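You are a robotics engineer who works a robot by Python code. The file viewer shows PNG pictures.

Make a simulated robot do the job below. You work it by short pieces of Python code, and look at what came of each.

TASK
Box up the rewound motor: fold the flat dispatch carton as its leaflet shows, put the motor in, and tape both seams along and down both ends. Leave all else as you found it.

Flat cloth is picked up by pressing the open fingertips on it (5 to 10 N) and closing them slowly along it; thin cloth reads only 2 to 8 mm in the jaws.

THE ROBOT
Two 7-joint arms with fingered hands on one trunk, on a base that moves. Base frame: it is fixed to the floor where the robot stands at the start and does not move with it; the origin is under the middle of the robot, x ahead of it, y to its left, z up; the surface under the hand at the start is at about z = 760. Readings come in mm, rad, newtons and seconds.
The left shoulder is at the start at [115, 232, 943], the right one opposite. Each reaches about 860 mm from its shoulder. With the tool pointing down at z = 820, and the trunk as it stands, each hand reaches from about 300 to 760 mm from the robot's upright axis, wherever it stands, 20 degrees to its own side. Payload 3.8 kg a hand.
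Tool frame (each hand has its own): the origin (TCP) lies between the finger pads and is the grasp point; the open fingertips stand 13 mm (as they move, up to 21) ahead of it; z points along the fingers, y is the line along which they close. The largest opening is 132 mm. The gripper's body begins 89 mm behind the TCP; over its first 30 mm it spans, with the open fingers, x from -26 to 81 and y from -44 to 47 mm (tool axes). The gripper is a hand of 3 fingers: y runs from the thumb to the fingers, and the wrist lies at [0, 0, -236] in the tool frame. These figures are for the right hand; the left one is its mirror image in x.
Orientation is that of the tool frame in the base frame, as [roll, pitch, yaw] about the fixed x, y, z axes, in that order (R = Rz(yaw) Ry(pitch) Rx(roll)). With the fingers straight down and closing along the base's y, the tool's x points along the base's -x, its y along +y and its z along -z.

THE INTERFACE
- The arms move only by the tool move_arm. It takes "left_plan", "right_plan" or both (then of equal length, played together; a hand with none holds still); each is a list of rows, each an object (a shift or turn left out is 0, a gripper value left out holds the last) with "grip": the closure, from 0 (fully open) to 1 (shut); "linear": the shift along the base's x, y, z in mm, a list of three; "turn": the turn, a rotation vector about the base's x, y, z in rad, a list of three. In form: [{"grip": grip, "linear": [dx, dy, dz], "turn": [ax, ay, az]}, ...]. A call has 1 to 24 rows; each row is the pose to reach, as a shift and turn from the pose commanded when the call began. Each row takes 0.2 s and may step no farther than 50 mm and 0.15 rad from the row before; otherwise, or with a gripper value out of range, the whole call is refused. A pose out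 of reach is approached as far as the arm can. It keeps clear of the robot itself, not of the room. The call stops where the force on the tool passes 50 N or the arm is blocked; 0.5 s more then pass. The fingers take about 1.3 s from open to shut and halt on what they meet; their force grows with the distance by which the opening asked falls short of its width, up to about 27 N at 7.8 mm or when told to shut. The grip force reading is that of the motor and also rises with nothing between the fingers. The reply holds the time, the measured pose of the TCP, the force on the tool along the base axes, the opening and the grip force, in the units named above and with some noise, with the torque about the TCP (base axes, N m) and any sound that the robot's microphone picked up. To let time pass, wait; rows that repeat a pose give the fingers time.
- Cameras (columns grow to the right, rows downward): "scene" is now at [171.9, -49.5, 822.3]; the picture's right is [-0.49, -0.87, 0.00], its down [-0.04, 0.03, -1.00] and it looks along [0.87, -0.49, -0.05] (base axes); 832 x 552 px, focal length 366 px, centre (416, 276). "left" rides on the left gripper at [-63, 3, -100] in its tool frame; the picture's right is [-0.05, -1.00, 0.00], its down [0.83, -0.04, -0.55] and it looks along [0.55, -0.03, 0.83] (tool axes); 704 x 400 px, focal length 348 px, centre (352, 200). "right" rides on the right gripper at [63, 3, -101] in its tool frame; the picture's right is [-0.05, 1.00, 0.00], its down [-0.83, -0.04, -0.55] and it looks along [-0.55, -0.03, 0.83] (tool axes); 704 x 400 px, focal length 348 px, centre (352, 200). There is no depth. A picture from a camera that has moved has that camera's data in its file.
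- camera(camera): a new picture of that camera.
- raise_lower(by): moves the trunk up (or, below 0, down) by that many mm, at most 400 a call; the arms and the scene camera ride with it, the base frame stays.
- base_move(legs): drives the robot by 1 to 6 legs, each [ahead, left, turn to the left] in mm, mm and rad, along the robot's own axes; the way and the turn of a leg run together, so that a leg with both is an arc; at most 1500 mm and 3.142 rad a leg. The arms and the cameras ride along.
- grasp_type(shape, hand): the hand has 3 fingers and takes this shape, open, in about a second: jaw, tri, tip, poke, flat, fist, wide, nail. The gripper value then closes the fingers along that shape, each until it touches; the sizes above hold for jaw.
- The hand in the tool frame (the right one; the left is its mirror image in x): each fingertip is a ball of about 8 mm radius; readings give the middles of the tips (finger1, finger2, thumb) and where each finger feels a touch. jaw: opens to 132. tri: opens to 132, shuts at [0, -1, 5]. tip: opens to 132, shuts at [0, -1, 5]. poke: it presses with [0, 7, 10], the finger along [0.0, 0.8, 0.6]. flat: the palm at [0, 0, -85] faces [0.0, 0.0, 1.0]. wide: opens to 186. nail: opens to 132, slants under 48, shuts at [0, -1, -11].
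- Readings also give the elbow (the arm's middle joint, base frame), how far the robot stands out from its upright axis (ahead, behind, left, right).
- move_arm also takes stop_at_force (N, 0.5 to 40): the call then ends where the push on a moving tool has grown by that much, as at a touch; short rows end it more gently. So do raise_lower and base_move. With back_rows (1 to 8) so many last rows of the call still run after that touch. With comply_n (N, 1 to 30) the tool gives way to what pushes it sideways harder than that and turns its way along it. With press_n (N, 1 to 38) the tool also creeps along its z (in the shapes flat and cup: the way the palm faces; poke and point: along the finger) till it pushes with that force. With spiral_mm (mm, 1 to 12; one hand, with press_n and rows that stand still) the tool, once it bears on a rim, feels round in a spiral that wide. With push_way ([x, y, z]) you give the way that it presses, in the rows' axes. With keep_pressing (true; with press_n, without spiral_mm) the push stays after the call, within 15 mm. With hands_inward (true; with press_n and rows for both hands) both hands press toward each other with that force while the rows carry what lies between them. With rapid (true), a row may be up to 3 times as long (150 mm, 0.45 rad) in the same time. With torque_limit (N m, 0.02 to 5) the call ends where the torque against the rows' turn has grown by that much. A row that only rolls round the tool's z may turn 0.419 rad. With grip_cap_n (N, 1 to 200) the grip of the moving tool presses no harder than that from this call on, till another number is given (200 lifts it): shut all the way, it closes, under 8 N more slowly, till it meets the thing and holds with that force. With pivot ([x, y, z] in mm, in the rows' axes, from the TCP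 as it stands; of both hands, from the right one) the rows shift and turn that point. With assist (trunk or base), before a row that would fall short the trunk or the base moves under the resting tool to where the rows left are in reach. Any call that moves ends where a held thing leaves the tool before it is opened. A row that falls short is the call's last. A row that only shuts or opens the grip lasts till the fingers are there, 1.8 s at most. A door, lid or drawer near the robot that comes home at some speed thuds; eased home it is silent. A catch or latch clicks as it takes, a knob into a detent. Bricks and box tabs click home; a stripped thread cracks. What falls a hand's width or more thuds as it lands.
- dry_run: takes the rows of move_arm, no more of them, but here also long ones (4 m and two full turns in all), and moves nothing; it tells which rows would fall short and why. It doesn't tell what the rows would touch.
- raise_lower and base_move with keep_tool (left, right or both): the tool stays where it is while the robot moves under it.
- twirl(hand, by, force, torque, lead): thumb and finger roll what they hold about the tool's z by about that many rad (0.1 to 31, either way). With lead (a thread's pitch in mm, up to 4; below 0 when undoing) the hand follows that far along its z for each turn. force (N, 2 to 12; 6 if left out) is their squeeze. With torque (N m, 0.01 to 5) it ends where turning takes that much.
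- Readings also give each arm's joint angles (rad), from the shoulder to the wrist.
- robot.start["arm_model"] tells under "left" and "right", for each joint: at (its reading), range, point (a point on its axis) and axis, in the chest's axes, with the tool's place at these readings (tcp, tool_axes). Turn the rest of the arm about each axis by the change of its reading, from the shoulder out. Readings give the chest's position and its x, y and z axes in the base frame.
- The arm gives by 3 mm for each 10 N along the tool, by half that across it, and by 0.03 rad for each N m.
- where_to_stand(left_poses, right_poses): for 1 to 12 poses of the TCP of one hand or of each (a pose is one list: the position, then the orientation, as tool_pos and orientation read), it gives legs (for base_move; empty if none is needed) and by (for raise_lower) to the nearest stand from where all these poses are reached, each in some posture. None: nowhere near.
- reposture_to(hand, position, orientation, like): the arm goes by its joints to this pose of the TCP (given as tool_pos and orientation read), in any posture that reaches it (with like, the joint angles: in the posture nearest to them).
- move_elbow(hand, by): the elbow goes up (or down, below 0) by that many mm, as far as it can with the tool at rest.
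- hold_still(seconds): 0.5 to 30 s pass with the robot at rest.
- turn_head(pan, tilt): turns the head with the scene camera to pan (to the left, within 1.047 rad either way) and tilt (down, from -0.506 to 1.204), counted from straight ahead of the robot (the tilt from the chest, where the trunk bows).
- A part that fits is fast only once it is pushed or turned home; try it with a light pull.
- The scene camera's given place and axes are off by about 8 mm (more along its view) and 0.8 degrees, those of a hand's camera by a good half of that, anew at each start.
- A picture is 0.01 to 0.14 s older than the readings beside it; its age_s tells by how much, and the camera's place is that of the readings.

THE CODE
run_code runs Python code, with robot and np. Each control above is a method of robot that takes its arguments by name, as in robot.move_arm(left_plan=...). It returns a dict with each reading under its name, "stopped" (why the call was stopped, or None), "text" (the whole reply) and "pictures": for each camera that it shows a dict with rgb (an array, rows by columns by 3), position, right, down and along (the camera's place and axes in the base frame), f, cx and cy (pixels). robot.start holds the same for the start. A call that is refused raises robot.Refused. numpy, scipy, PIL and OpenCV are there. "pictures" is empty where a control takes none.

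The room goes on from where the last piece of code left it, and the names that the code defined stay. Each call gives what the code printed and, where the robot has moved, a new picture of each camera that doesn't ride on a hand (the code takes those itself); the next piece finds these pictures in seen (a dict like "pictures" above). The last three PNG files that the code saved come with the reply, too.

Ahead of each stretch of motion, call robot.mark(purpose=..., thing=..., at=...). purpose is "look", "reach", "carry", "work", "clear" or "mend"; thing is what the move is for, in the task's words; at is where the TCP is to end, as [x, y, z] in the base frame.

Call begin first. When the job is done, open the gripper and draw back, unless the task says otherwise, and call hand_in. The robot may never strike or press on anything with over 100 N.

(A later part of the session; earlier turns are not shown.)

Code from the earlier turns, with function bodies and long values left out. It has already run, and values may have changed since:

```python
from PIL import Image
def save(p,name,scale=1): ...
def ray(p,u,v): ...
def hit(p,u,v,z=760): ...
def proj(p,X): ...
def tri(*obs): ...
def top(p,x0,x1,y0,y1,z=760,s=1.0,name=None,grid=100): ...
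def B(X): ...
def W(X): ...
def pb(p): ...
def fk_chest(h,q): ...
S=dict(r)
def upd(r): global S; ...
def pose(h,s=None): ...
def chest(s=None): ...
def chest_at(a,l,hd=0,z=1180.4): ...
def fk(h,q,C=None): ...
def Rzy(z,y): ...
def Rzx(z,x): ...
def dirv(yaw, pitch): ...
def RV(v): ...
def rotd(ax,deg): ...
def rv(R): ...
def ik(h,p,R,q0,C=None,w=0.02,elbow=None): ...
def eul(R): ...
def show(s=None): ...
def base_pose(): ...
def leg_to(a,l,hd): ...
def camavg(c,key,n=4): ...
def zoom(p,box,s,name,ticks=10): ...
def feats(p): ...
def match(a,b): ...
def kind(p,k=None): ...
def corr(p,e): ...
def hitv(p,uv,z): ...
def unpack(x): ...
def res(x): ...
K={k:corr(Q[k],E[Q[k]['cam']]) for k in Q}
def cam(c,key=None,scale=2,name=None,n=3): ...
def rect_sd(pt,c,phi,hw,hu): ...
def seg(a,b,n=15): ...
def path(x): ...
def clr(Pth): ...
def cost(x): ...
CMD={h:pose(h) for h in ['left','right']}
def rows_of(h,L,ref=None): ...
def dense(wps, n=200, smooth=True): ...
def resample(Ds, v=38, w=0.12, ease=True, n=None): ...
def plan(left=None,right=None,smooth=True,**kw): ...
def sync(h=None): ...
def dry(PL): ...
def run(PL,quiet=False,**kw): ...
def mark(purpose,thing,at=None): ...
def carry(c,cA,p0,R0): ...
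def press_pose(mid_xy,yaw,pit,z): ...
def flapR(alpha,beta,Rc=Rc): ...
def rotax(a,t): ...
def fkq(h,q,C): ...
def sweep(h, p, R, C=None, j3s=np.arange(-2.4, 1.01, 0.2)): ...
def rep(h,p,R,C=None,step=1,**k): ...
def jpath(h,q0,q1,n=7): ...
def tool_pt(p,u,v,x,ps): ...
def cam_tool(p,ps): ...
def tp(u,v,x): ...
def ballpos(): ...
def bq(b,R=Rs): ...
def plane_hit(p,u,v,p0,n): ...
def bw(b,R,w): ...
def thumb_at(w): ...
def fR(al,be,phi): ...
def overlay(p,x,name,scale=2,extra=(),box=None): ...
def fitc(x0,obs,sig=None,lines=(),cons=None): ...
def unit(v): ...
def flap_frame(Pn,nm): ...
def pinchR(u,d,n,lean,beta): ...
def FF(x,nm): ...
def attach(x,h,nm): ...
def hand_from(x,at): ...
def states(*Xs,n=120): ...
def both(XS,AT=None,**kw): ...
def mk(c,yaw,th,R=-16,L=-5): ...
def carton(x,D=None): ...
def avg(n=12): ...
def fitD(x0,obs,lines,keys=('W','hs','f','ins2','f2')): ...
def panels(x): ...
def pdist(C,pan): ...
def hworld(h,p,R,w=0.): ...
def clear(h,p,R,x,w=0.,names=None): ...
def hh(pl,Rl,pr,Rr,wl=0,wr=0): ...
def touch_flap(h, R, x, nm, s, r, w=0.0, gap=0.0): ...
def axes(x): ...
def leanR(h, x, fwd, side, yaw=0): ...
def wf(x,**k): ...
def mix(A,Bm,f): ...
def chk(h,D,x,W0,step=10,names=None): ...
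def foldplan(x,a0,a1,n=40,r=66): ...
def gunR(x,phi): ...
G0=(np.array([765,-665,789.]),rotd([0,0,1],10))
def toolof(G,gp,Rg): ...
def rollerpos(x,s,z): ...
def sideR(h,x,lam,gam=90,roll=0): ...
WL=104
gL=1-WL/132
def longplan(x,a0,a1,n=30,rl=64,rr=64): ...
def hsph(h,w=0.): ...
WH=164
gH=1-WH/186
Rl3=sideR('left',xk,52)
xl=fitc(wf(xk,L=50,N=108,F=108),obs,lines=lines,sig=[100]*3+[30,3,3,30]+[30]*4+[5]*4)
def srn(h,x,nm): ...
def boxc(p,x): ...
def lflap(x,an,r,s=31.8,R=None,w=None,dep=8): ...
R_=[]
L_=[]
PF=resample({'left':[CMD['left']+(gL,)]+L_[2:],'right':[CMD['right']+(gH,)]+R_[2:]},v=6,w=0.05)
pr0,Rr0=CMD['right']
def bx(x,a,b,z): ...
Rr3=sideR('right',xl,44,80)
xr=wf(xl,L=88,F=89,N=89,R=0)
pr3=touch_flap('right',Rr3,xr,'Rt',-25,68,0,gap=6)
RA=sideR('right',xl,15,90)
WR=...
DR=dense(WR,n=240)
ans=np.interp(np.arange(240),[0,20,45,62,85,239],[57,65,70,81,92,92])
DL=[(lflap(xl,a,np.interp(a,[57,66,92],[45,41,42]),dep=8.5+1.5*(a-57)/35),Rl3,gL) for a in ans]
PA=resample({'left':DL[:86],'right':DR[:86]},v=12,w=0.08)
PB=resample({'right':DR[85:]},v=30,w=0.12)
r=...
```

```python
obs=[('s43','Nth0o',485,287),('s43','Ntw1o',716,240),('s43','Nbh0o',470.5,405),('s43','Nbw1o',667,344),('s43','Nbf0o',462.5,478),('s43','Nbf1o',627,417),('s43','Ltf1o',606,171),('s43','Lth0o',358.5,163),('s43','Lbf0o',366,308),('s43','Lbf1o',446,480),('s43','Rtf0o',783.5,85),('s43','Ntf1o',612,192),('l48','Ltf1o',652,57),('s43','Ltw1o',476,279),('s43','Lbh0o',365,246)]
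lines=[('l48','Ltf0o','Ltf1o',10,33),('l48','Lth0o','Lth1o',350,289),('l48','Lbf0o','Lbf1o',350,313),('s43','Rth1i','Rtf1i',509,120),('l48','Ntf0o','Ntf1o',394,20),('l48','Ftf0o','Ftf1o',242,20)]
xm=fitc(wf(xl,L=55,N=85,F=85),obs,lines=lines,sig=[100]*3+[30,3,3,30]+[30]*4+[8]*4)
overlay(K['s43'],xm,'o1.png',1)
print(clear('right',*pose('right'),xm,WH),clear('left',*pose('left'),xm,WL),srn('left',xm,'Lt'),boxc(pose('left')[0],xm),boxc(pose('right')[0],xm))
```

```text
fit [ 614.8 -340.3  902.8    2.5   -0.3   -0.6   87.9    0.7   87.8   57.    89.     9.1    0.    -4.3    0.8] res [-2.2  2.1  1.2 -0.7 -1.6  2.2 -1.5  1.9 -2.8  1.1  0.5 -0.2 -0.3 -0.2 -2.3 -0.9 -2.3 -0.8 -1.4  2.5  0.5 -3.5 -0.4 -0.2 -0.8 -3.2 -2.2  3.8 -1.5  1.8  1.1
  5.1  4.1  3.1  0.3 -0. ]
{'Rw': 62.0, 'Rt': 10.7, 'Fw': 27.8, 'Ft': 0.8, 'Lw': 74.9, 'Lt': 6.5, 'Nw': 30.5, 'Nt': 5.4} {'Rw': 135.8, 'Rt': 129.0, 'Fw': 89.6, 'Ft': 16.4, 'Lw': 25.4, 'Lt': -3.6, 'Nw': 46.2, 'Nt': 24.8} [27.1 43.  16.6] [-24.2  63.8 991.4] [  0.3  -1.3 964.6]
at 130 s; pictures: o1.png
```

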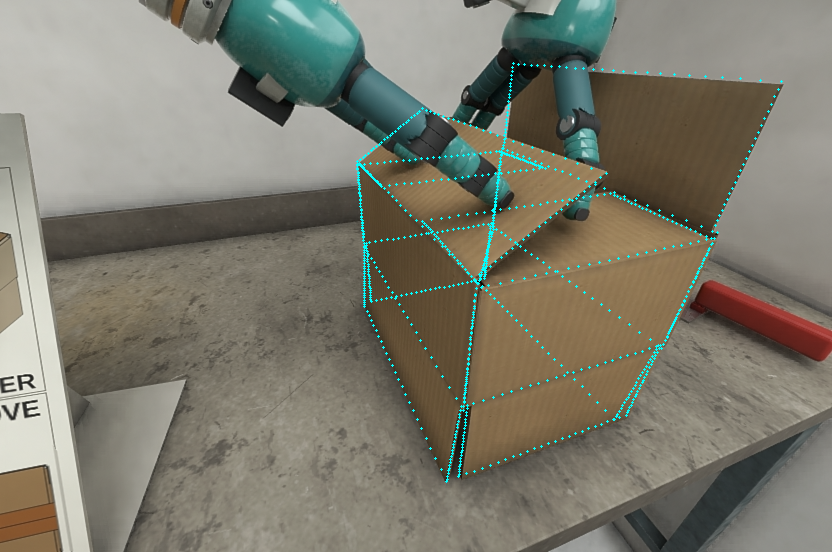

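```python
xm[2]=901.8;xm[4:6]=0
pr0,Rr0=CMD['right'];Rr3=sideR('right',xm,44,80)
xr=wf(xm,R=0.7)
pr3=touch_flap('right',Rr3,xr,'Rt',-22,68,0,gap=5)
WR=[(pr0,Rr0,gH),(bx(xm,-1,-14,995),Rr0,gH+.05),(bx(xm,-8,-42,1052),mix(Rr0,Rr3,.25),.6),(bx(xm,-16,-92,1082),mix(Rr0,Rr3,.7),1),(pr3+[0,-10,38],Rr3,1),(pr3,Rr3,1)]
DR=dense(WR)
print([(i,clear('right',DR[i][0],DR[i][1],xr,186*(1-DR[max(0,i-40)][2]),['Lt','Rt'])) for i in range(0,200,20)])
PB=resample({'right':DR},v=26,w=0.12)
r=dry(PB)
mark('reach','carton long flaps',pr3)
r=run(PB)
cam('scene','s44',1,False);cam('right','r49',1,False);overlay(K['s44'],xm,'o1.png',1);overlay(K['r49'],xm,'o2.png',1);print(pr3)
```

```text
[(0, {'Rt': 12.9, 'Lt': 5.0}), (20, {'Rt': 27.7, 'Lt': 8.8}), (40, {'Rt': 27.3, 'Lt': 22.5}), (60, {'Rt': 23.9, 'Lt': 42.9}), (80, {'Rt': 19.3, 'Lt': 58.0}), (100, {'Rt': 11.5, 'Lt': 79.3}), (120, {'Rt': 13.4, 'Lt': 101.6}), (140, {'Rt': 20.7, 'Lt': 119.0}), (160, {'Rt': 22.0, 'Lt': 132.1}), (180, {'Rt': 15.6, 'Lt': 127.0})]
DRY 11 rows: every row is in reach
right fingertips at the last pose, as now bent (base frame): [[476.0, -677.0, 1032.0], [468.0, -692.0, 1016.0], [312.0, -600.0, 1026.0]]
t 132.6 stopped: None
left p [ 586.3 -277.2  990.8] z [ 0.06 -0.8  -0.6 ] y [1.   0.05 0.03] F [-1.5  2.2  6.5] T [ 0.    0.05 -0.05] w 103.5 gf 0.0
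   q [ 1.44  0.64 -1.22  1.72 -1.54  0.65 -1.85] elbow [ 479.  195. 1139.]
right p [ 595.1 -457.2 1021.7] z [ 0.09  0.69 -0.72] y [ 0.99 -0.13 -0.01] F [-0.  -1.3 -0.1] T [0.01 0.   0.04] w 68.2 gf 0.2
   q [ 0.72  1.45 -0.43  1.6   2.22 -1.37  0.39] elbow [ 284. -676. 1162.]
  >> left_touch: [-, [15.6, 65.2, 13.2], [4.9, -67.7, 13.4]]
  >> right_touch: [-, -, [5.3, -52.5, 13.2]]
  >> right joints allow a turn about the tool's z of: [2.793, -3.491]
[ 594.55  -457.22  1022.123]
at 133 s; pictures: scene, o1.png, o2.png
```

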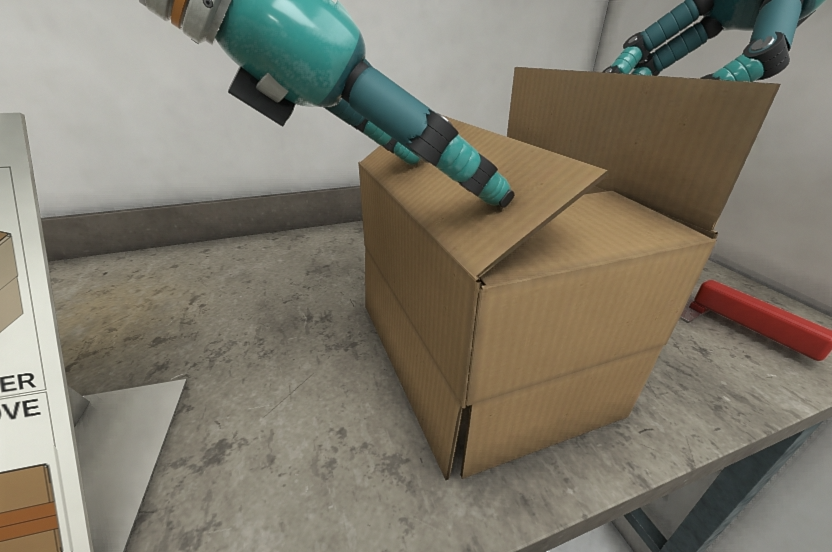

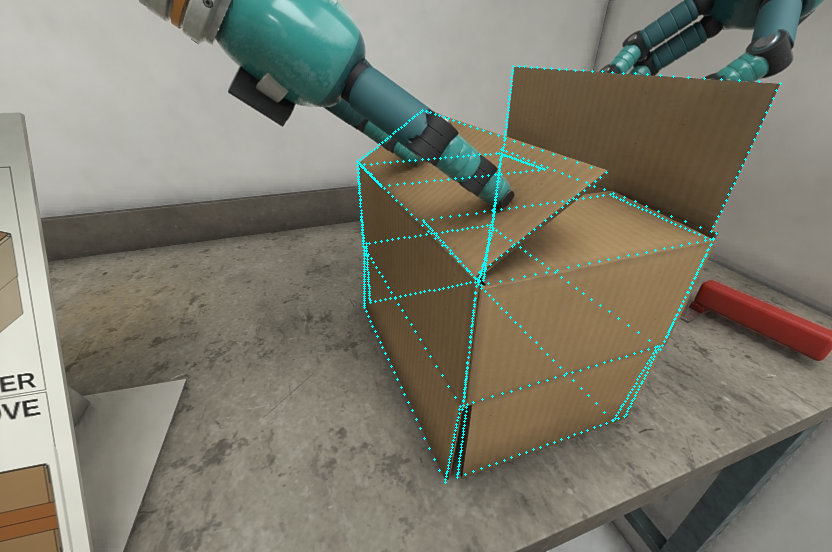

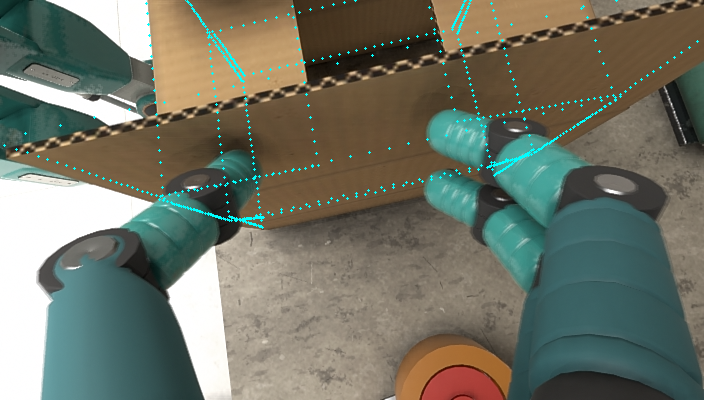

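```python
def rflap(x,an,r,s=-22,R=None,dep=4):
    R=Rr3 if R is None else R;xx=wf(x,R=an);t,d,n=flap_frame(carton(xx),'Rt')
    return touch_flap('right',R,xx,'Rt',s,r,0)-dep*n
L_=[];R_=[]
for f in np.linspace(0,1,40):
    aL=np.interp(f,[0,.2,1],[57,60,90]);aR=np.interp(f,[0,1],[1,56])
    L_.append((lflap(xm,aL,np.interp(f,[0,.2,1],[42,43,58]),s=27,dep=np.interp(f,[0,.2,1],[5,7,9])),Rl3,gL))
    R_.append((rflap(xm,aR,np.interp(f,[0,1],[68,62]),dep=np.interp(f,[0,.2,1],[0,4,5])),Rr3,1))
print(CMD['left'][0],L_[0][0],L_[-1][0],R_[0][0],R_[-1][0],hh(L_[-1][0],Rl3,R_[-1][0],Rr3,WL,0))
PF=resample({'left':[CMD['left']+(gL,)]+L_[1:],'right':[CMD['right']+(1,)]+R_[1:]},v=9)
r=dry(PF)
mark('work','carton long flaps',PF['right'][-1][0])
r=run(PF)
cam('scene','s45',2,'s45.png');cam('left','l50',1,'l50.png');cam('right','r50',1,'r50.png')
```

```text
[ 587.908 -277.585  991.4  ] [ 588.424 -277.419  990.919] [ 589.806 -309.416  968.692] [ 594.318 -451.852 1022.17 ] [ 591.516 -386.962  998.953] 70.8
DRY 11 rows: every row is in reach
left fingertips at the last pose, as now bent (base frame): [[495.0, -529.0, 969.0], [500.0, -514.0, 951.0], [383.0, -483.0, 961.0]]
right fingertips at the last pose, as now bent (base frame): [[430.0, -565.0, 1002.0], [421.0, -580.0, 986.0], [403.0, -562.0, 995.0]]
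t 137.5 stopped: None
left p [ 591.5 -308.4  972.8] z [ 0.06 -0.79 -0.61] y [1.   0.06 0.03] F [-0.3  5.9 14.2] T [ 0.12 -0.92  0.33] w 103.6 gf 0.0
   q [ 1.45  0.54 -1.25  1.62 -1.57  0.64 -1.84] elbow [ 485.  160. 1129.]
right p [ 592.2 -389.5 1000.9] z [ 0.09  0.68 -0.72] y [ 0.99 -0.13  0.  ] F [ 3.  -4.8  8.4] T [-0.16 -0.04  0.05] w 0.1 gf 27.2
   q [ 0.75  1.38 -0.48  1.76  2.1  -1.23  0.56] elbow [ 298. -667. 1145.]
  >> left_touch: [-, [16.7, 64.8, 13.5], -]
  >> left joints allow a turn about the tool's z of: [1.047, -6.283]
  >> right joints allow a turn about the tool's z of: [2.618, -3.665]
at 138 s; pictures: scene, s45.png, l50.png, r50.png
```

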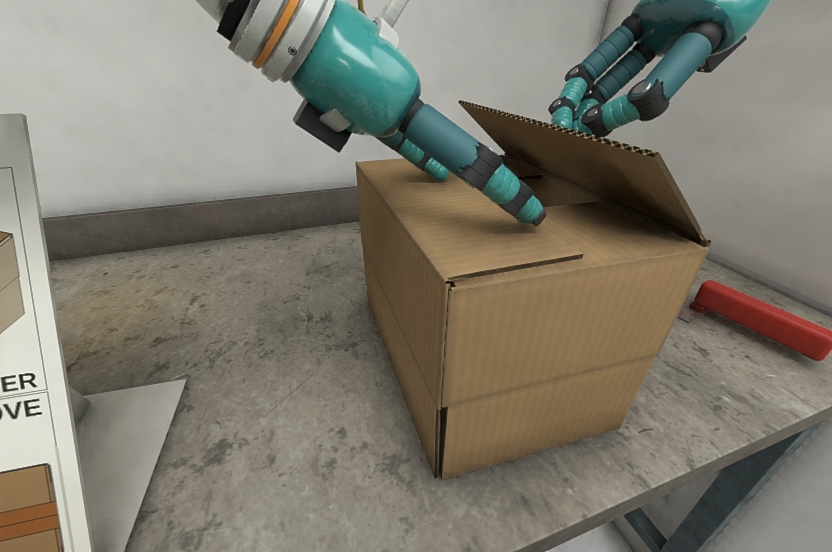

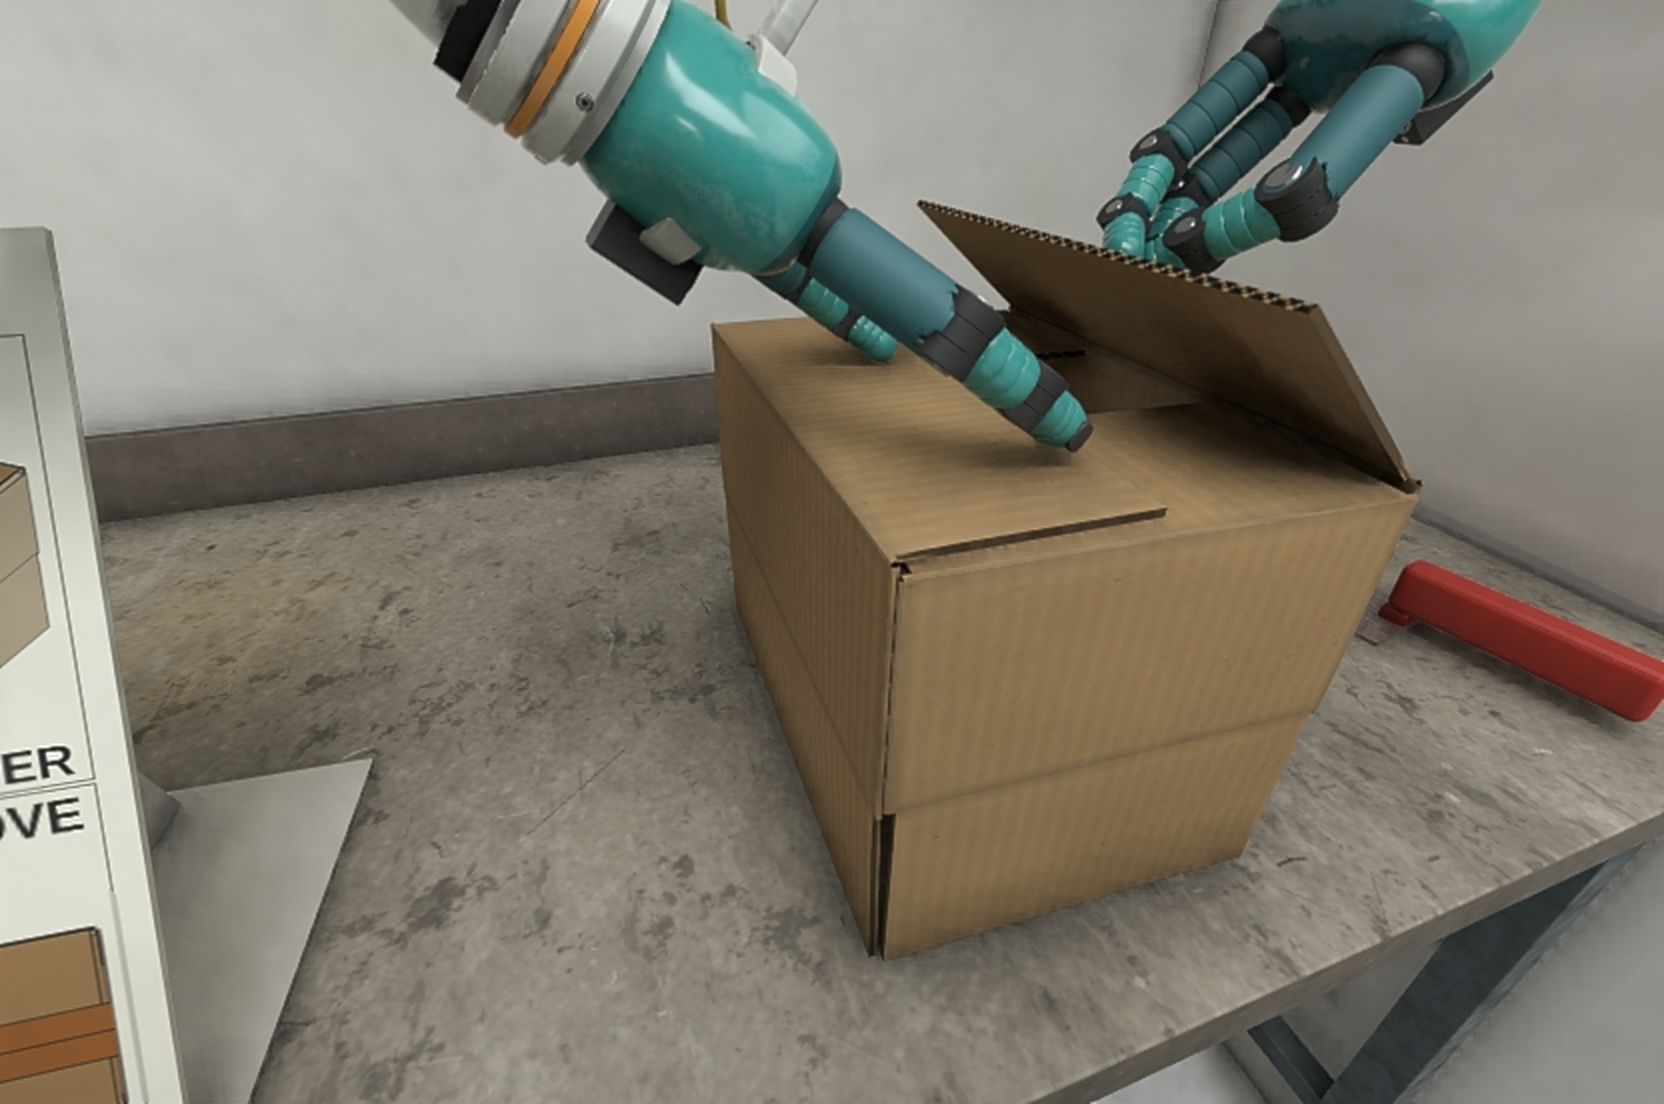

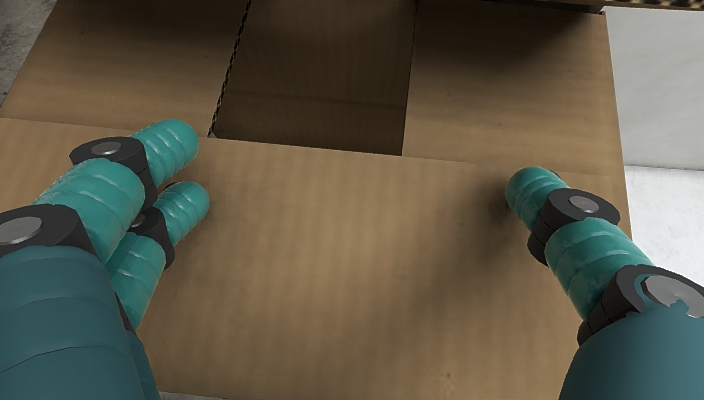

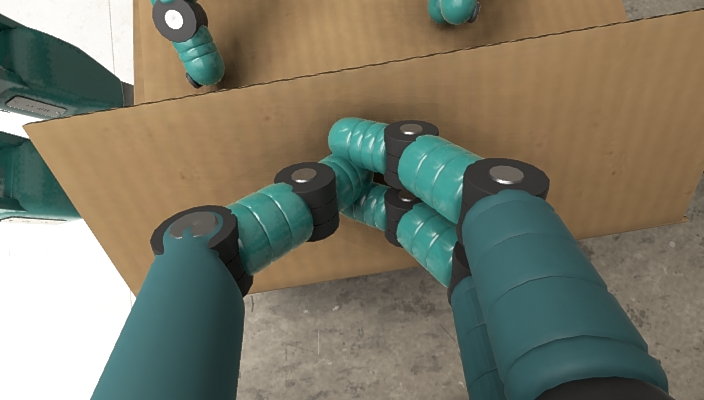

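```python
obs=[('s45','Nth0o',454,288),('s45','Ntw1o',710,247),('s45','Nbh0o',447,406),('s45','Nbw1o',661,354),('s45','Nbf0o',442.5,479),('s45','Nbf1o',620,428),('s45','Ltf1o',583,254),('s45','Lth0o',356,162),('s45','Lbf0o',368.5,304),('s45','Lbf1o',435,477),('s45','Rtf0o',658,152),('s45','Rtf1o',460,100),('s45','Ltw1o',446,280),('r50','Rtf0o',23,125),('r50','Rth1o',683,222),('l50','Nth1o',605,14)]
lines=[('l50','Ltf0o','Ltf1o',5,118),('l50','Ltf0o','Ltf1o',400,155),('l50','Lth0o','Lth1o',165,393),('l50','Ntf0o','Ntf1o',414,10),('l50','Ntf0o','Ntf1o',403,150),('l50','Ftf0o','Ftf1o',247,5),('l50','Ftf0o','Ftf1o',209,130),('r50','Rtf0o','Rtf1o',700,10),('r50','Rth0o','Rth1o',260,292),('l50','Ltf1o','Lth1o',629,210),('l50','Fth0o','Fth1o',30,45)]
xn=fitc(wf(xm,L=90,N=90,F=90,R=55),obs,lines=lines,sig=[100]*3+[30,3,3,30]+[30]*4+[8]*4)
overlay(K['s45'],xn,'o1.png',1);overlay(K['l50'],xn,'o2.png',1)
print(clear('right',*pose('right'),xn,0),clear('left',*pose('left'),xn,WL),srn('left',xn,'Lt'),srn('right',xn,'Rt'),boxc(pose('left')[0],xn),boxc(pose('right')[0],xn))
def tips(h): p,R=pose(h);return np.array([p+R@np.array(t) for t in S[h+'_fingertips']])
print([boxc(t,xn) for t in tips('left')],S['left_fingertips'])
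```

```text
fit [ 613.6 -332.7  903.1   -0.7   -0.1    0.3   88.4   50.7   90.2   91.6   87.7    9.1    0.     2.1    0.4] res [ 2.6 -0.9 -1.5 -0.9 -0.6  1.7 -4.9  1.  -2.7  2.7 -1.8 -0.7  2.9  0.3 -0.2 -1.8  0.1  0.3  1.   3.1 -1.7  1.3 -2.6 -0.7  1.4  0.3 -4.8 -4.6 -2.7 -1.9 -3.4
 -2.1  3.4  3.9  7.4 -0.9  0.7 -0.6  0.4  3.4  1.9 -7.6  1.7]
{'Rw': 34.7, 'Rt': -1.9, 'Fw': 115.4, 'Ft': 53.3, 'Lw': 133.3, 'Lt': 59.1, 'Nw': 88.3, 'Nt': 29.7} {'Rw': 95.1, 'Rt': 38.7, 'Fw': 80.9, 'Ft': -0.1, 'Lw': 28.2, 'Lt': -2.7, 'Nw': 38.2, 'Nt': 4.4} [24.8 65.1 19.5] [-18.   55.1  14.5] [-22.4  24.1 972.8] [ -20.7  -57.  1000.9]
[array([ 37.7,  16.5, 981.4]), array([ 38.8,  31.5, 962.7]), array([-83.2,  16.3, 968.2])] [[-12.5, 59.7, 5.1], [11.5, 61.2, 4.8], [0.0, -61.3, 4.5]]
at 138 s; pictures: o1.png, o2.png
```

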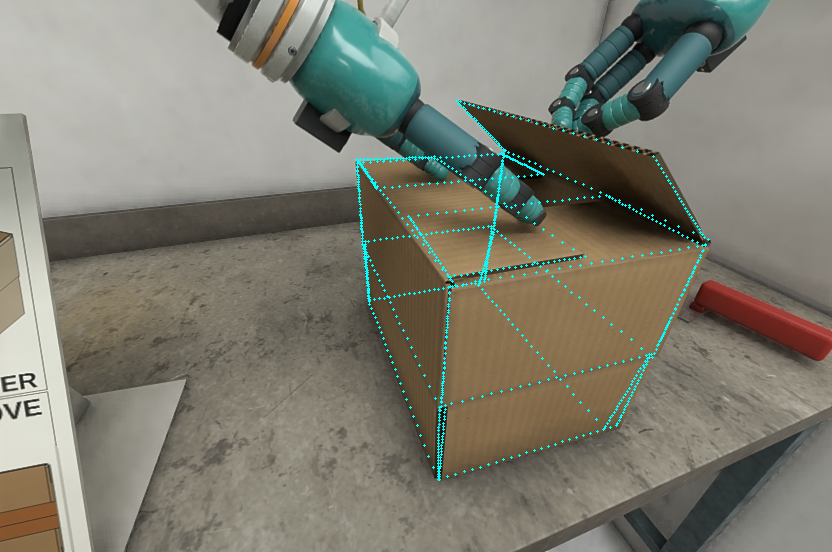

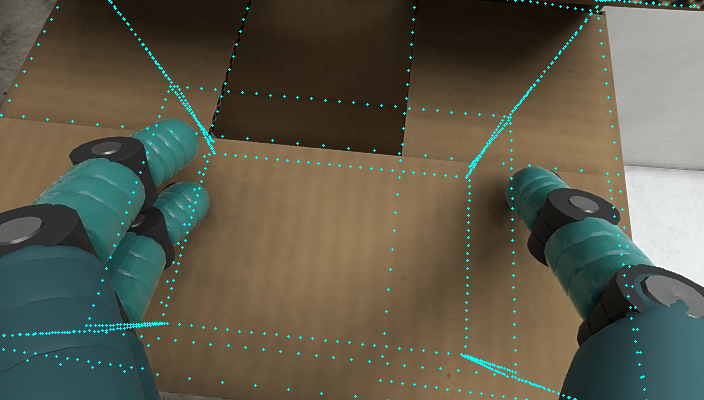

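```python
xn[2]=901.5;xn[4:6]=0
print(rflap(xn,50.7,55,s=-18,dep=5),CMD['right'][0])
R_=[(rflap(xn,a,np.interp(a,[51,90],[55,58]),s=np.interp(a,[51,90],[-18,-8]),dep=np.interp(a,[51,90],[5,6])),Rr3,1) for a in np.linspace(54,90,20)]
print(R_[-1][0],hh(*pose('left'),R_[-1][0],Rr3,WL,0))
PF=resample({'right':[CMD['right']+(1,)]+R_},v=9)
r=dry(PF)
mark('work','carton long flaps',PF['right'][-1][0])
r=run(PF)
cam('scene','s46',2,'s46.png');cam('left','l51',2,'l51.png');cam('right','r51',1,'r51.png')
print([boxc(t,xn) for t in tips('left')],[boxc(t,xn) for t in tips('right')])
```

```text
[ 592.426 -387.229  997.289] [ 591.516 -386.962  998.953]
[ 602.695 -364.583  969.019] 39.8
DRY 7 rows: every row is in reach
right fingertips at the last pose, as now bent (base frame): [[440.0, -545.0, 974.0], [431.0, -560.0, 957.0], [433.0, -553.0, 967.0]]
t 139.3 stopped: None
left p [ 592.2 -308.4  972.3] z [ 0.06 -0.79 -0.61] y [1.   0.05 0.03] F [ 0.6  2.8 11.4] T [ 0.12 -0.82  0.16] w 103.5 gf 0.0
   q [ 1.46  0.54 -1.25  1.62 -1.57  0.64 -1.85] elbow [ 486.  161. 1131.]
right p [ 602.1 -365.3  972.4] z [ 0.09  0.69 -0.72] y [ 0.99 -0.13  0.  ] F [-1.3 -2.2  5.8] T [-0.04  0.07 -0.01] w 0.1 gf 27.1
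   q [ 0.76  1.29 -0.54  1.75  2.02 -1.19  0.58] elbow [ 310. -659. 1122.]
  >> left_touch: [-, [15.6, 65.2, 13.0], -]
  >> right joints allow a turn about the tool's z of: [2.618, -3.665]
[array([ 38.4,  16.3, 981. ]), array([ 38.1,  31.1, 962.1]), array([-82.5,  16.7, 967.6])] [array([ -9.3, -21.9, 978.5]), array([-15.8, -40.4, 963.3]), array([-13. , -32. , 972.2])]
at 139 s; pictures: scene, s46.png, l51.png, r51.png
```

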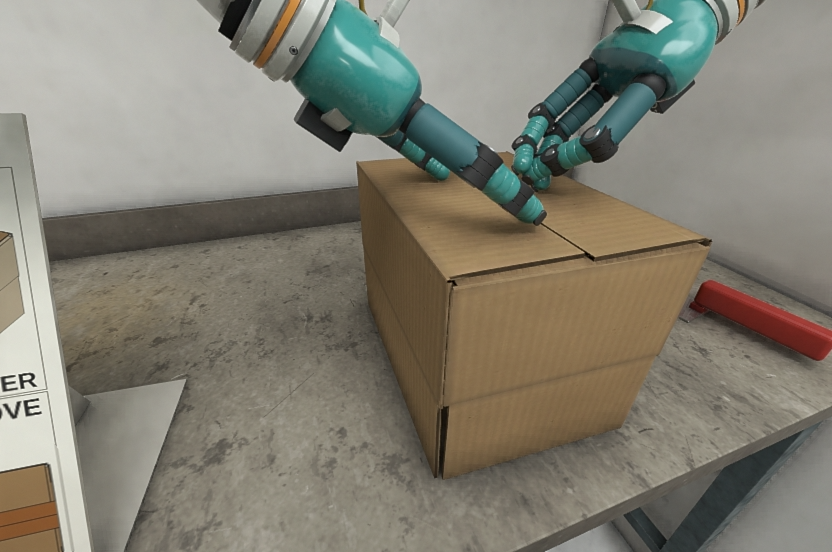

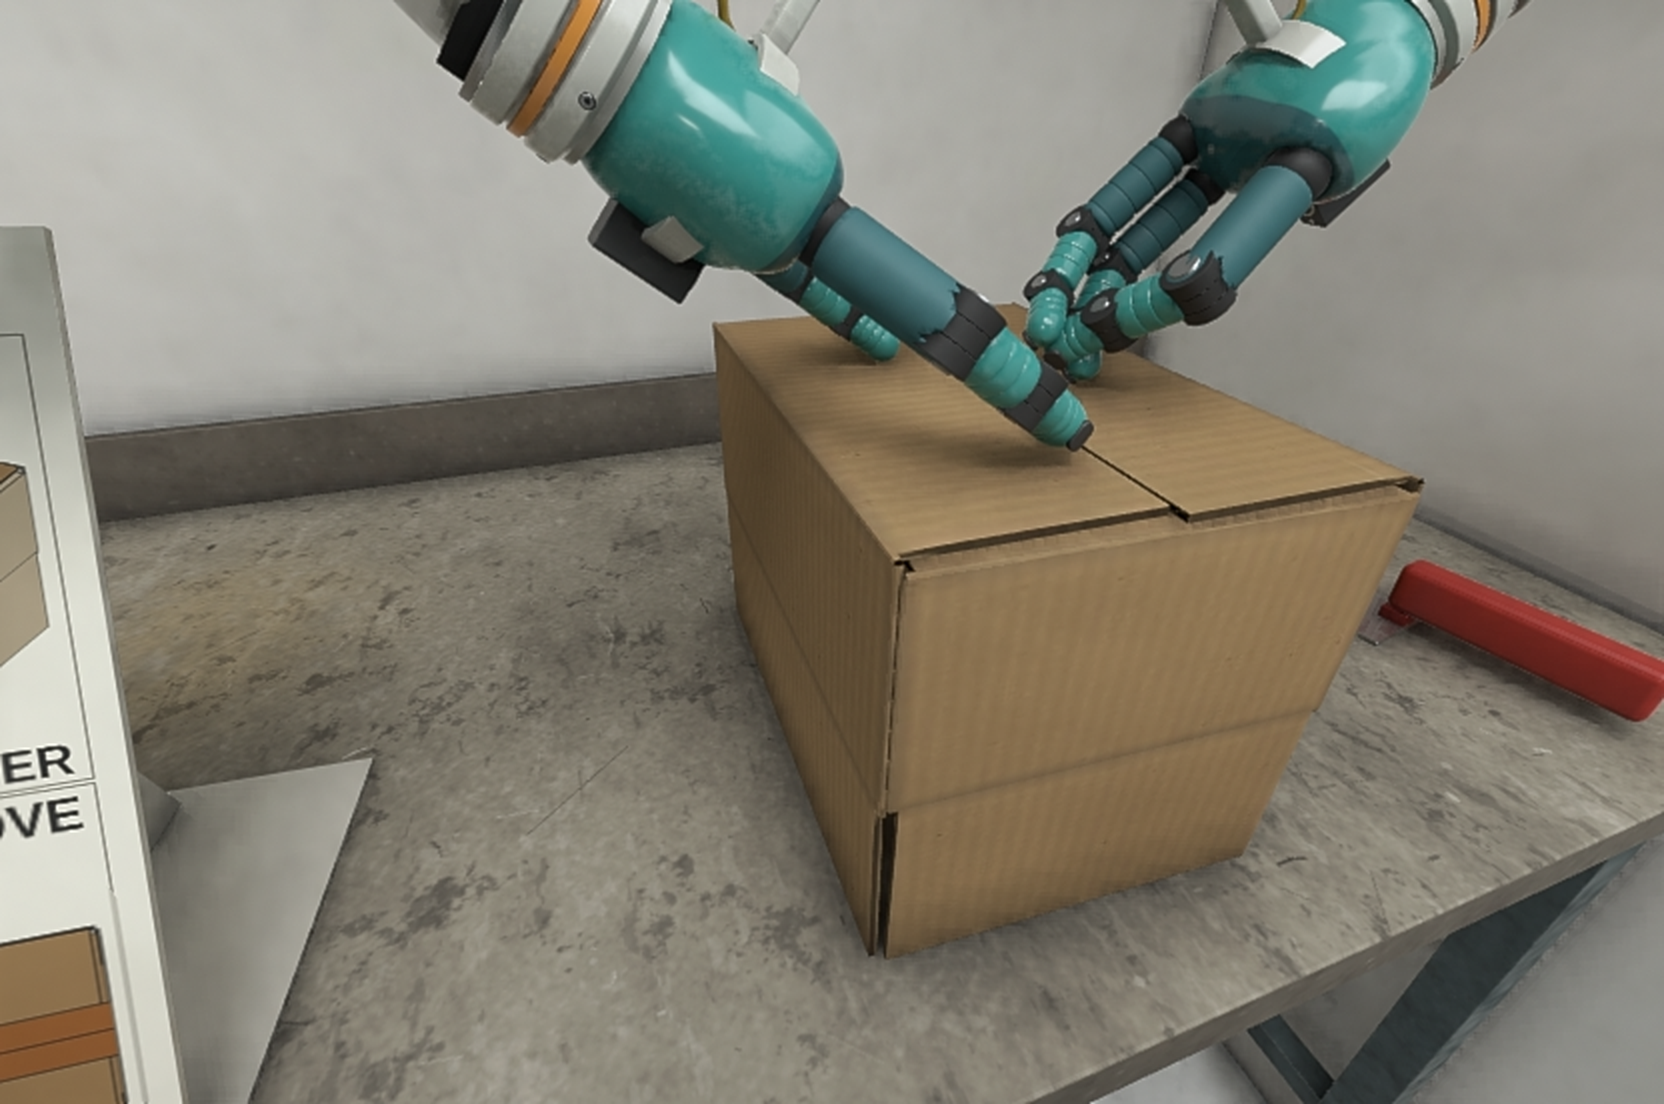

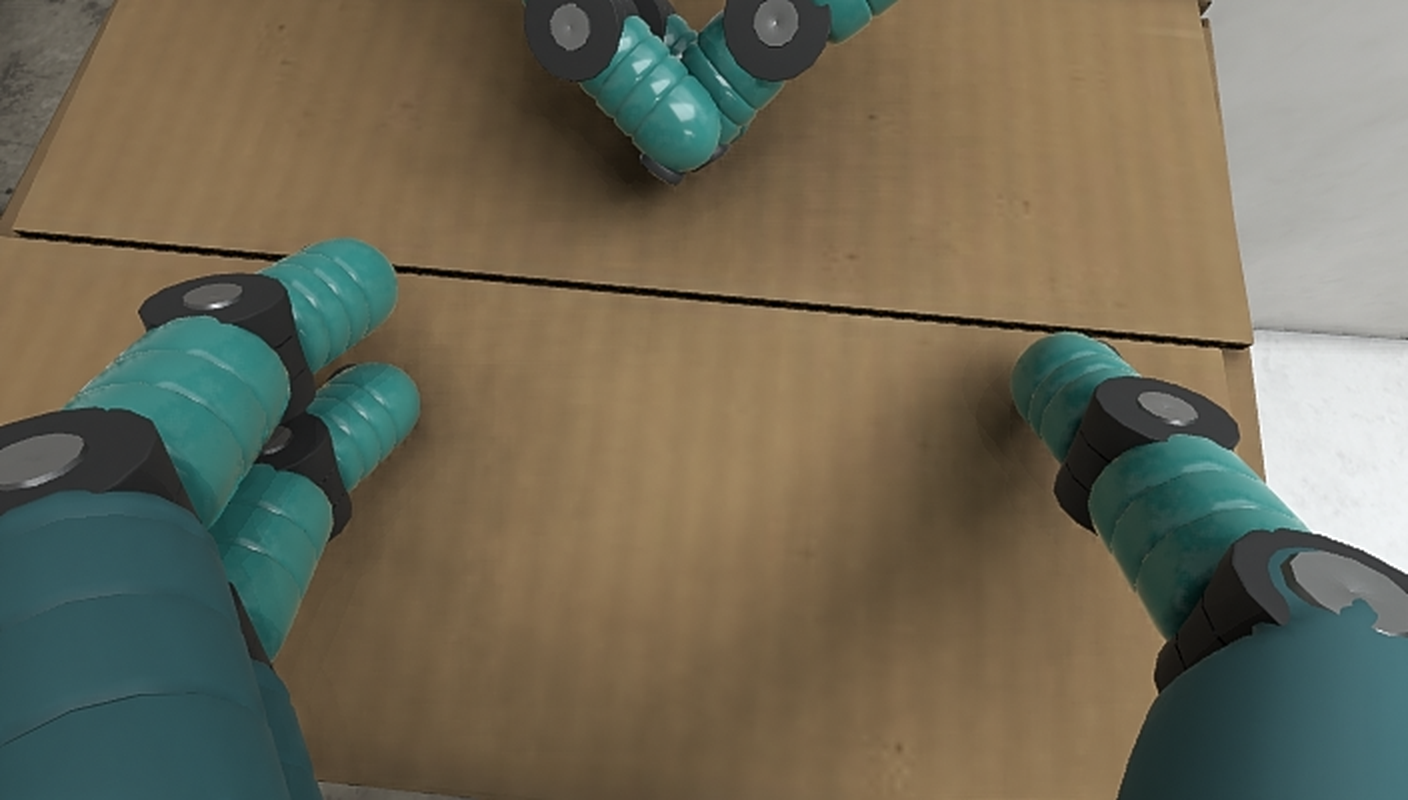

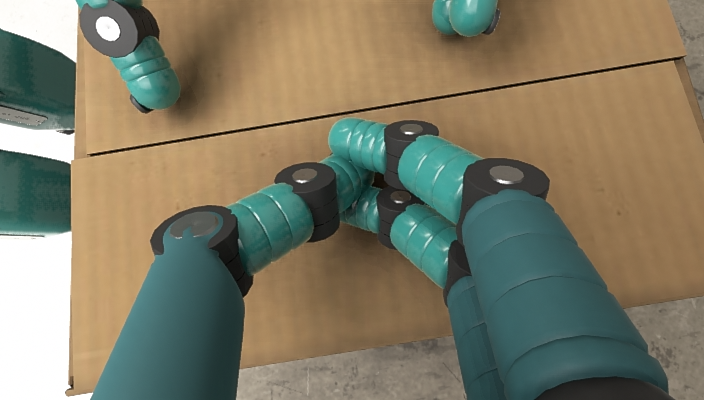

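```python
u,v,k=axes(xn)
pl0,Rl0=CMD['left'];piv=tips('left')[1]-9*k+(pl0-pose('left')[0])
L_=[]
for f in np.linspace(0,1,30):
    Q1=rotd(k,20*min(1,f/0.75));y=Q1@Rl0[:,1];g=max(0,(f-0.6)/0.4)
    Q=rotd(unit(np.cross(y,k)),3.8*g)@Q1
    L_.append((piv+Q@(pl0-piv)-1.0*g*k,Q@Rl0,gL))
pe,Re,_=L_[-1]
print([boxc(pe+Re@np.array(t),xn) for t in S['left_fingertips']],min(hh(a[0]+3*k,a[1],*pose('right'),WL,0) for a in L_),Re[:,2].round(2))
PF=resample({'left':L_},v=6,w=0.06);PF['left'].append(PF['left'][-1])
r=dry(PF)
if 'every row is in reach' in r['text']:
    mark('work','carton long flaps',pe)
    r=run(PF)
    cam('scene','s47',1,'s47.png');print([boxc(t,xn) for t in tips('left')])
```

```text
[array([ 39.8,  15.2, 974.3]), array([ 35.2,  29.4, 955.6]), array([-73.7, -24.8, 956.8])] 25.6 [ 0.34 -0.71 -0.61]
DRY 10 rows: every row is in reach
left fingertips at the last pose, as now bent (base frame): [[498.0, -529.0, 968.0], [499.0, -514.0, 950.0], [378.0, -525.0, 952.0]]
t 141.6 stopped: None
left p [ 594.8 -331.6  968.7] z [ 0.35 -0.72 -0.6 ] y [0.92 0.38 0.07] F [ 2.8  2.5 19. ] T [ 0.02 -0.29 -0.09] w 103.8 gf 0.1
   q [ 1.44  0.45 -1.27  1.76 -2.32  0.76 -0.98] elbow [ 488.  137. 1119.]
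right p [ 602.2 -365.   972.4] z [ 0.1   0.69 -0.72] y [ 0.99 -0.13  0.  ] F [-0.2 -2.2  6. ] T [-0.07  0.04 -0.02] w 0.1 gf 27.3
   q [ 0.76  1.29 -0.54  1.75  2.02 -1.18  0.58] elbow [ 310. -659. 1122.]
  >> left_touch: [-, [15.9, 63.7, 13.5], [5.0, -66.9, 12.8]]
  >> left joints allow a turn about the tool's z of: [3.142, -3.491]
[array([ 40. ,  13.6, 979.8]), array([ 36.7,  26.8, 959.7]), array([-73.4, -26.4, 961.7])]
at 142 s; pictures: scene, s47.png
```

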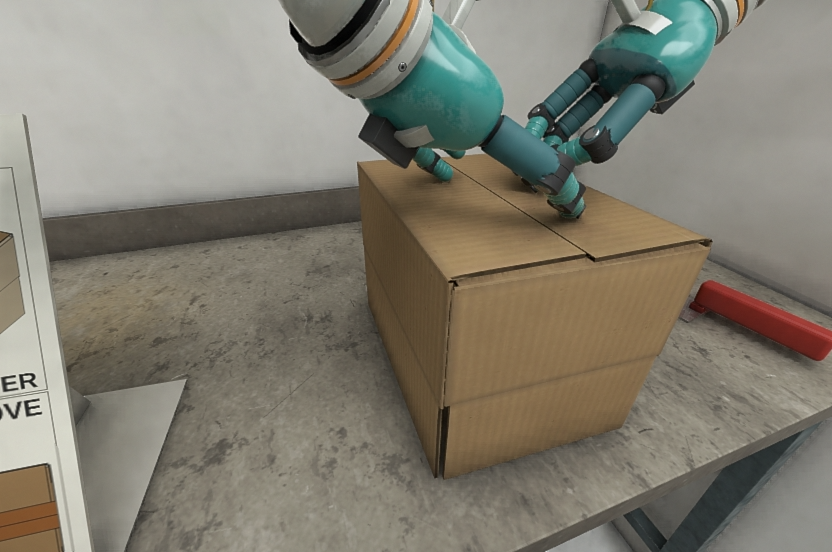

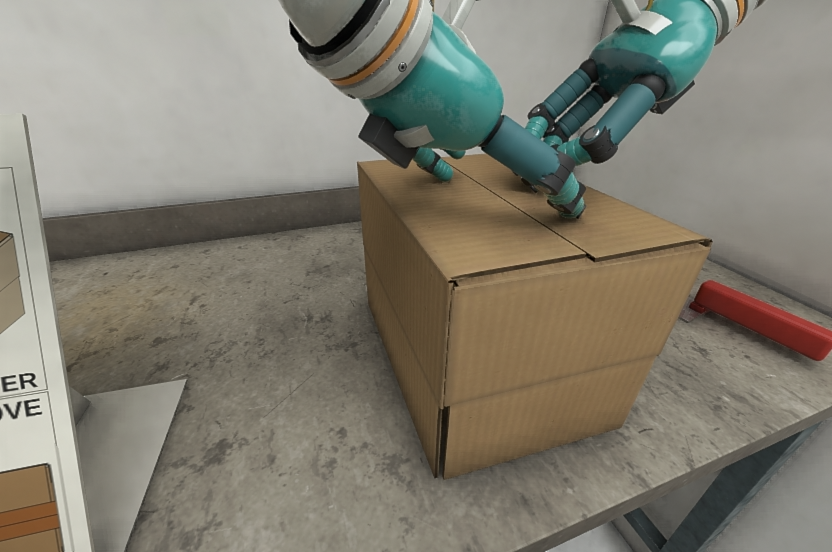

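```python
PITCH=17
Rg=Rzy([np.sin(np.radians(PITCH)),0,-np.cos(np.radians(PITCH))],[0,1,0])
gp=np.array([-191,37,1.])
pG,RG=toolof(G0,gp,Rg);print(pG,RG.round(2))
pHov=pG-RG[:,2]*75
pr0,Rr0=CMD['right'];gG=1-62/186
WR=[(pr0,Rr0,1),(pr0+[0,-12,26],Rr0,1),(np.array([590,-470,1000.]),mix(Rr0,RG,.4),.8),(np.array([562,-615,935.]),mix(Rr0,RG,.85),gG),(pHov,RG,gG)]
DR=dense(WR);chk('right',DR[12:],wf(xn,R=90,L=90),186,4)
PB=resample({'right':DR},v=40,w=0.135)
r=dry(PB);rep('right',pHov,RG,step=4)
if 'every row is in reach' in r['text']:
    mark('reach','tape gun',pHov)
    r=run(PB)
    cam('scene','s48',1,False);cam('right','r52',2,'r52.png')
```

```text
[ 570.477 -661.729  790.   ] [[-0.94 -0.17  0.29]
 [-0.17  0.98  0.05]
 [-0.29  0.   -0.96]]
right {'Rw': (24.7, 28), 'Rt': (18.1, 0)}
DRY 18 rows: every row is in reach
right fingertips at the last pose, as now bent (base frame): [[267.0, -815.0, 854.0], [288.0, -823.0, 863.0], [278.0, -819.0, 859.0]]
   q [ 1.88  1.75 -2.4   1.72] el [ 251. -672. 1279.] | B1 [ 1.89 -0.55 -1.68] ok | B2 [-1.25  0.55  1.47] ok
   q [ 1.18  1.8  -1.6   1.74] el [ 232. -683. 1253.] | B1 [ 1.79 -0.67 -1.62] ok | B2 [-1.35  0.67  1.52] ok
   q [ 0.49  1.76 -0.8   1.73] el [ 216. -691. 1226.] | B1 [ 1.71 -0.78 -1.59] ok | B2 [-1.43  0.78  1.55] ok
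   q [0.05 1.39 0.   1.7 ] el [ 183. -693. 1115.] | B1 [ 1.39 -1.2  -1.6 ] ok | B2 [-1.75  1.2   1.54] ok
   q [0.49 0.45 0.8  1.73] el [ 292. -520.  918.] | B1 [ 0.35 -2.06 -2.28] -- | B2 [-2.79  2.06  0.86] --
t 145.6 stopped: None
left p [ 595.1 -331.9  970.4] z [ 0.34 -0.72 -0.6 ] y [0.92 0.38 0.07] F [ 2.4  0.6 18.2] T [ 0.   -0.18 -0.13] w 104.0 gf 0.1
   q [ 1.44  0.45 -1.28  1.76 -2.32  0.75 -0.98] elbow [ 486.  137. 1119.]
right p [ 548.2 -665.1  860.2] z [ 0.29  0.05 -0.96] y [-0.17  0.99 -0.  ] F [-0.2  0.7 -0.8] T [ 0.02 -0.03 -0.03] w 60.8 gf 0.1
   q [ 0.25  1.68 -0.5   1.71  1.63 -0.87 -1.57] elbow [ 204. -696. 1202.]
  >> left_touch: [-, [15.7, 63.6, 13.6], [5.4, -67.4, 13.0]]
  >> right joints allow a turn about the tool's z of: [4.538, -1.396]
at 146 s; pictures: scene, r52.png
```

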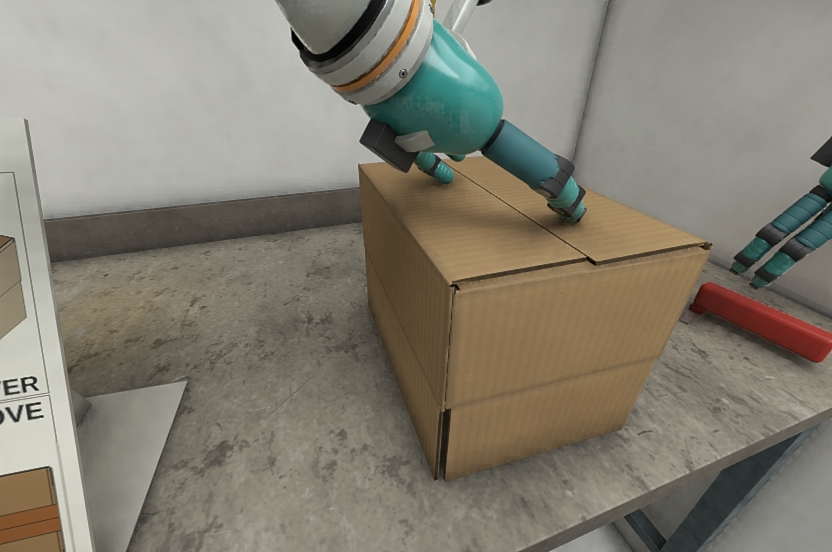

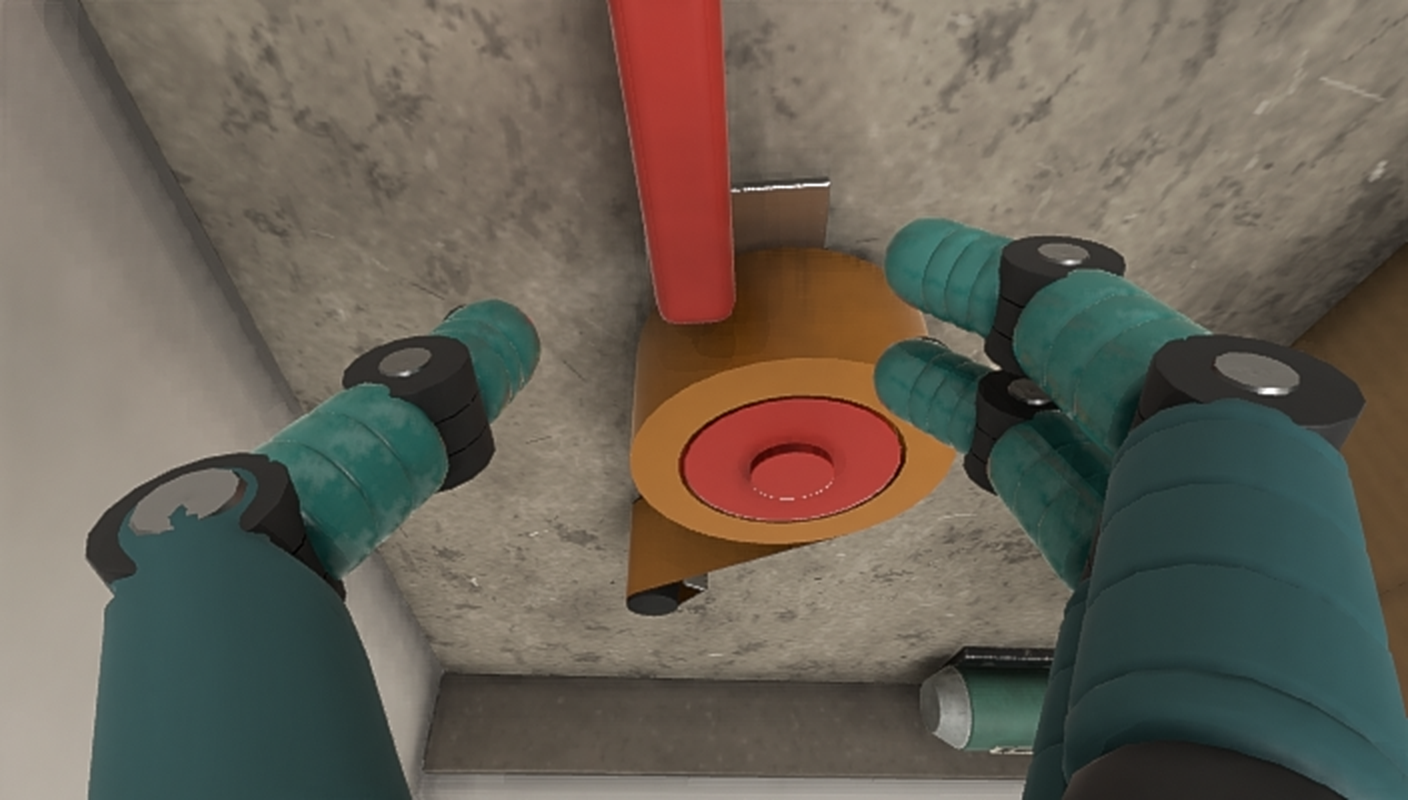

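```python
print('roller',tri((K['r5'],365.5,39),(K['r52'],326.5,302)),'knob',tri((K['r5'],384.5,149),(K['r52'],396,238.5)),'plate',tri((K['r5'],419,230),(K['r52'],414.5,90)))
p=K['r52']
for nm,uv,z in (('hL0',(304,1),800),('hR0',(360.5,1),800),('hL1',(328,150),800),('hR1',(367.5,150),800),('hend',(347,161),802)): print(nm,hit(p,*uv,z).round(1))
a=top(p,500,800,-740,-560,z=801,s=4,grid=20);Image.fromarray(a).save('g1.png')
print(hit(K['s26'],680,263,803),hit(K['s26'],790,308,803))
zoom(p,(290,250,420,320),8,'g2.png',10)
```

```text
roller (array([ 764.158, -665.192,  815.867]), [0.5, 0.5]) knob (array([ 649.397, -625.794,  818.6  ]), [0.2, 0.2]) plate (array([ 573.494, -627.131,  764.518]), [0.8, 0.8])
hL0 [ 517.3 -689.3  800. ]
hR0 [ 514.8 -667.7  800. ]
hL1 [ 593.1 -675.1  800. ]
hR1 [ 590.7 -653.3  800. ]
hend [ 598.4 -663.9  802. ]
[ 594.05 -666.71  803.  ] [ 474.117 -692.064  803.   ]
at 146 s; pictures: g1.png, g2.png
```

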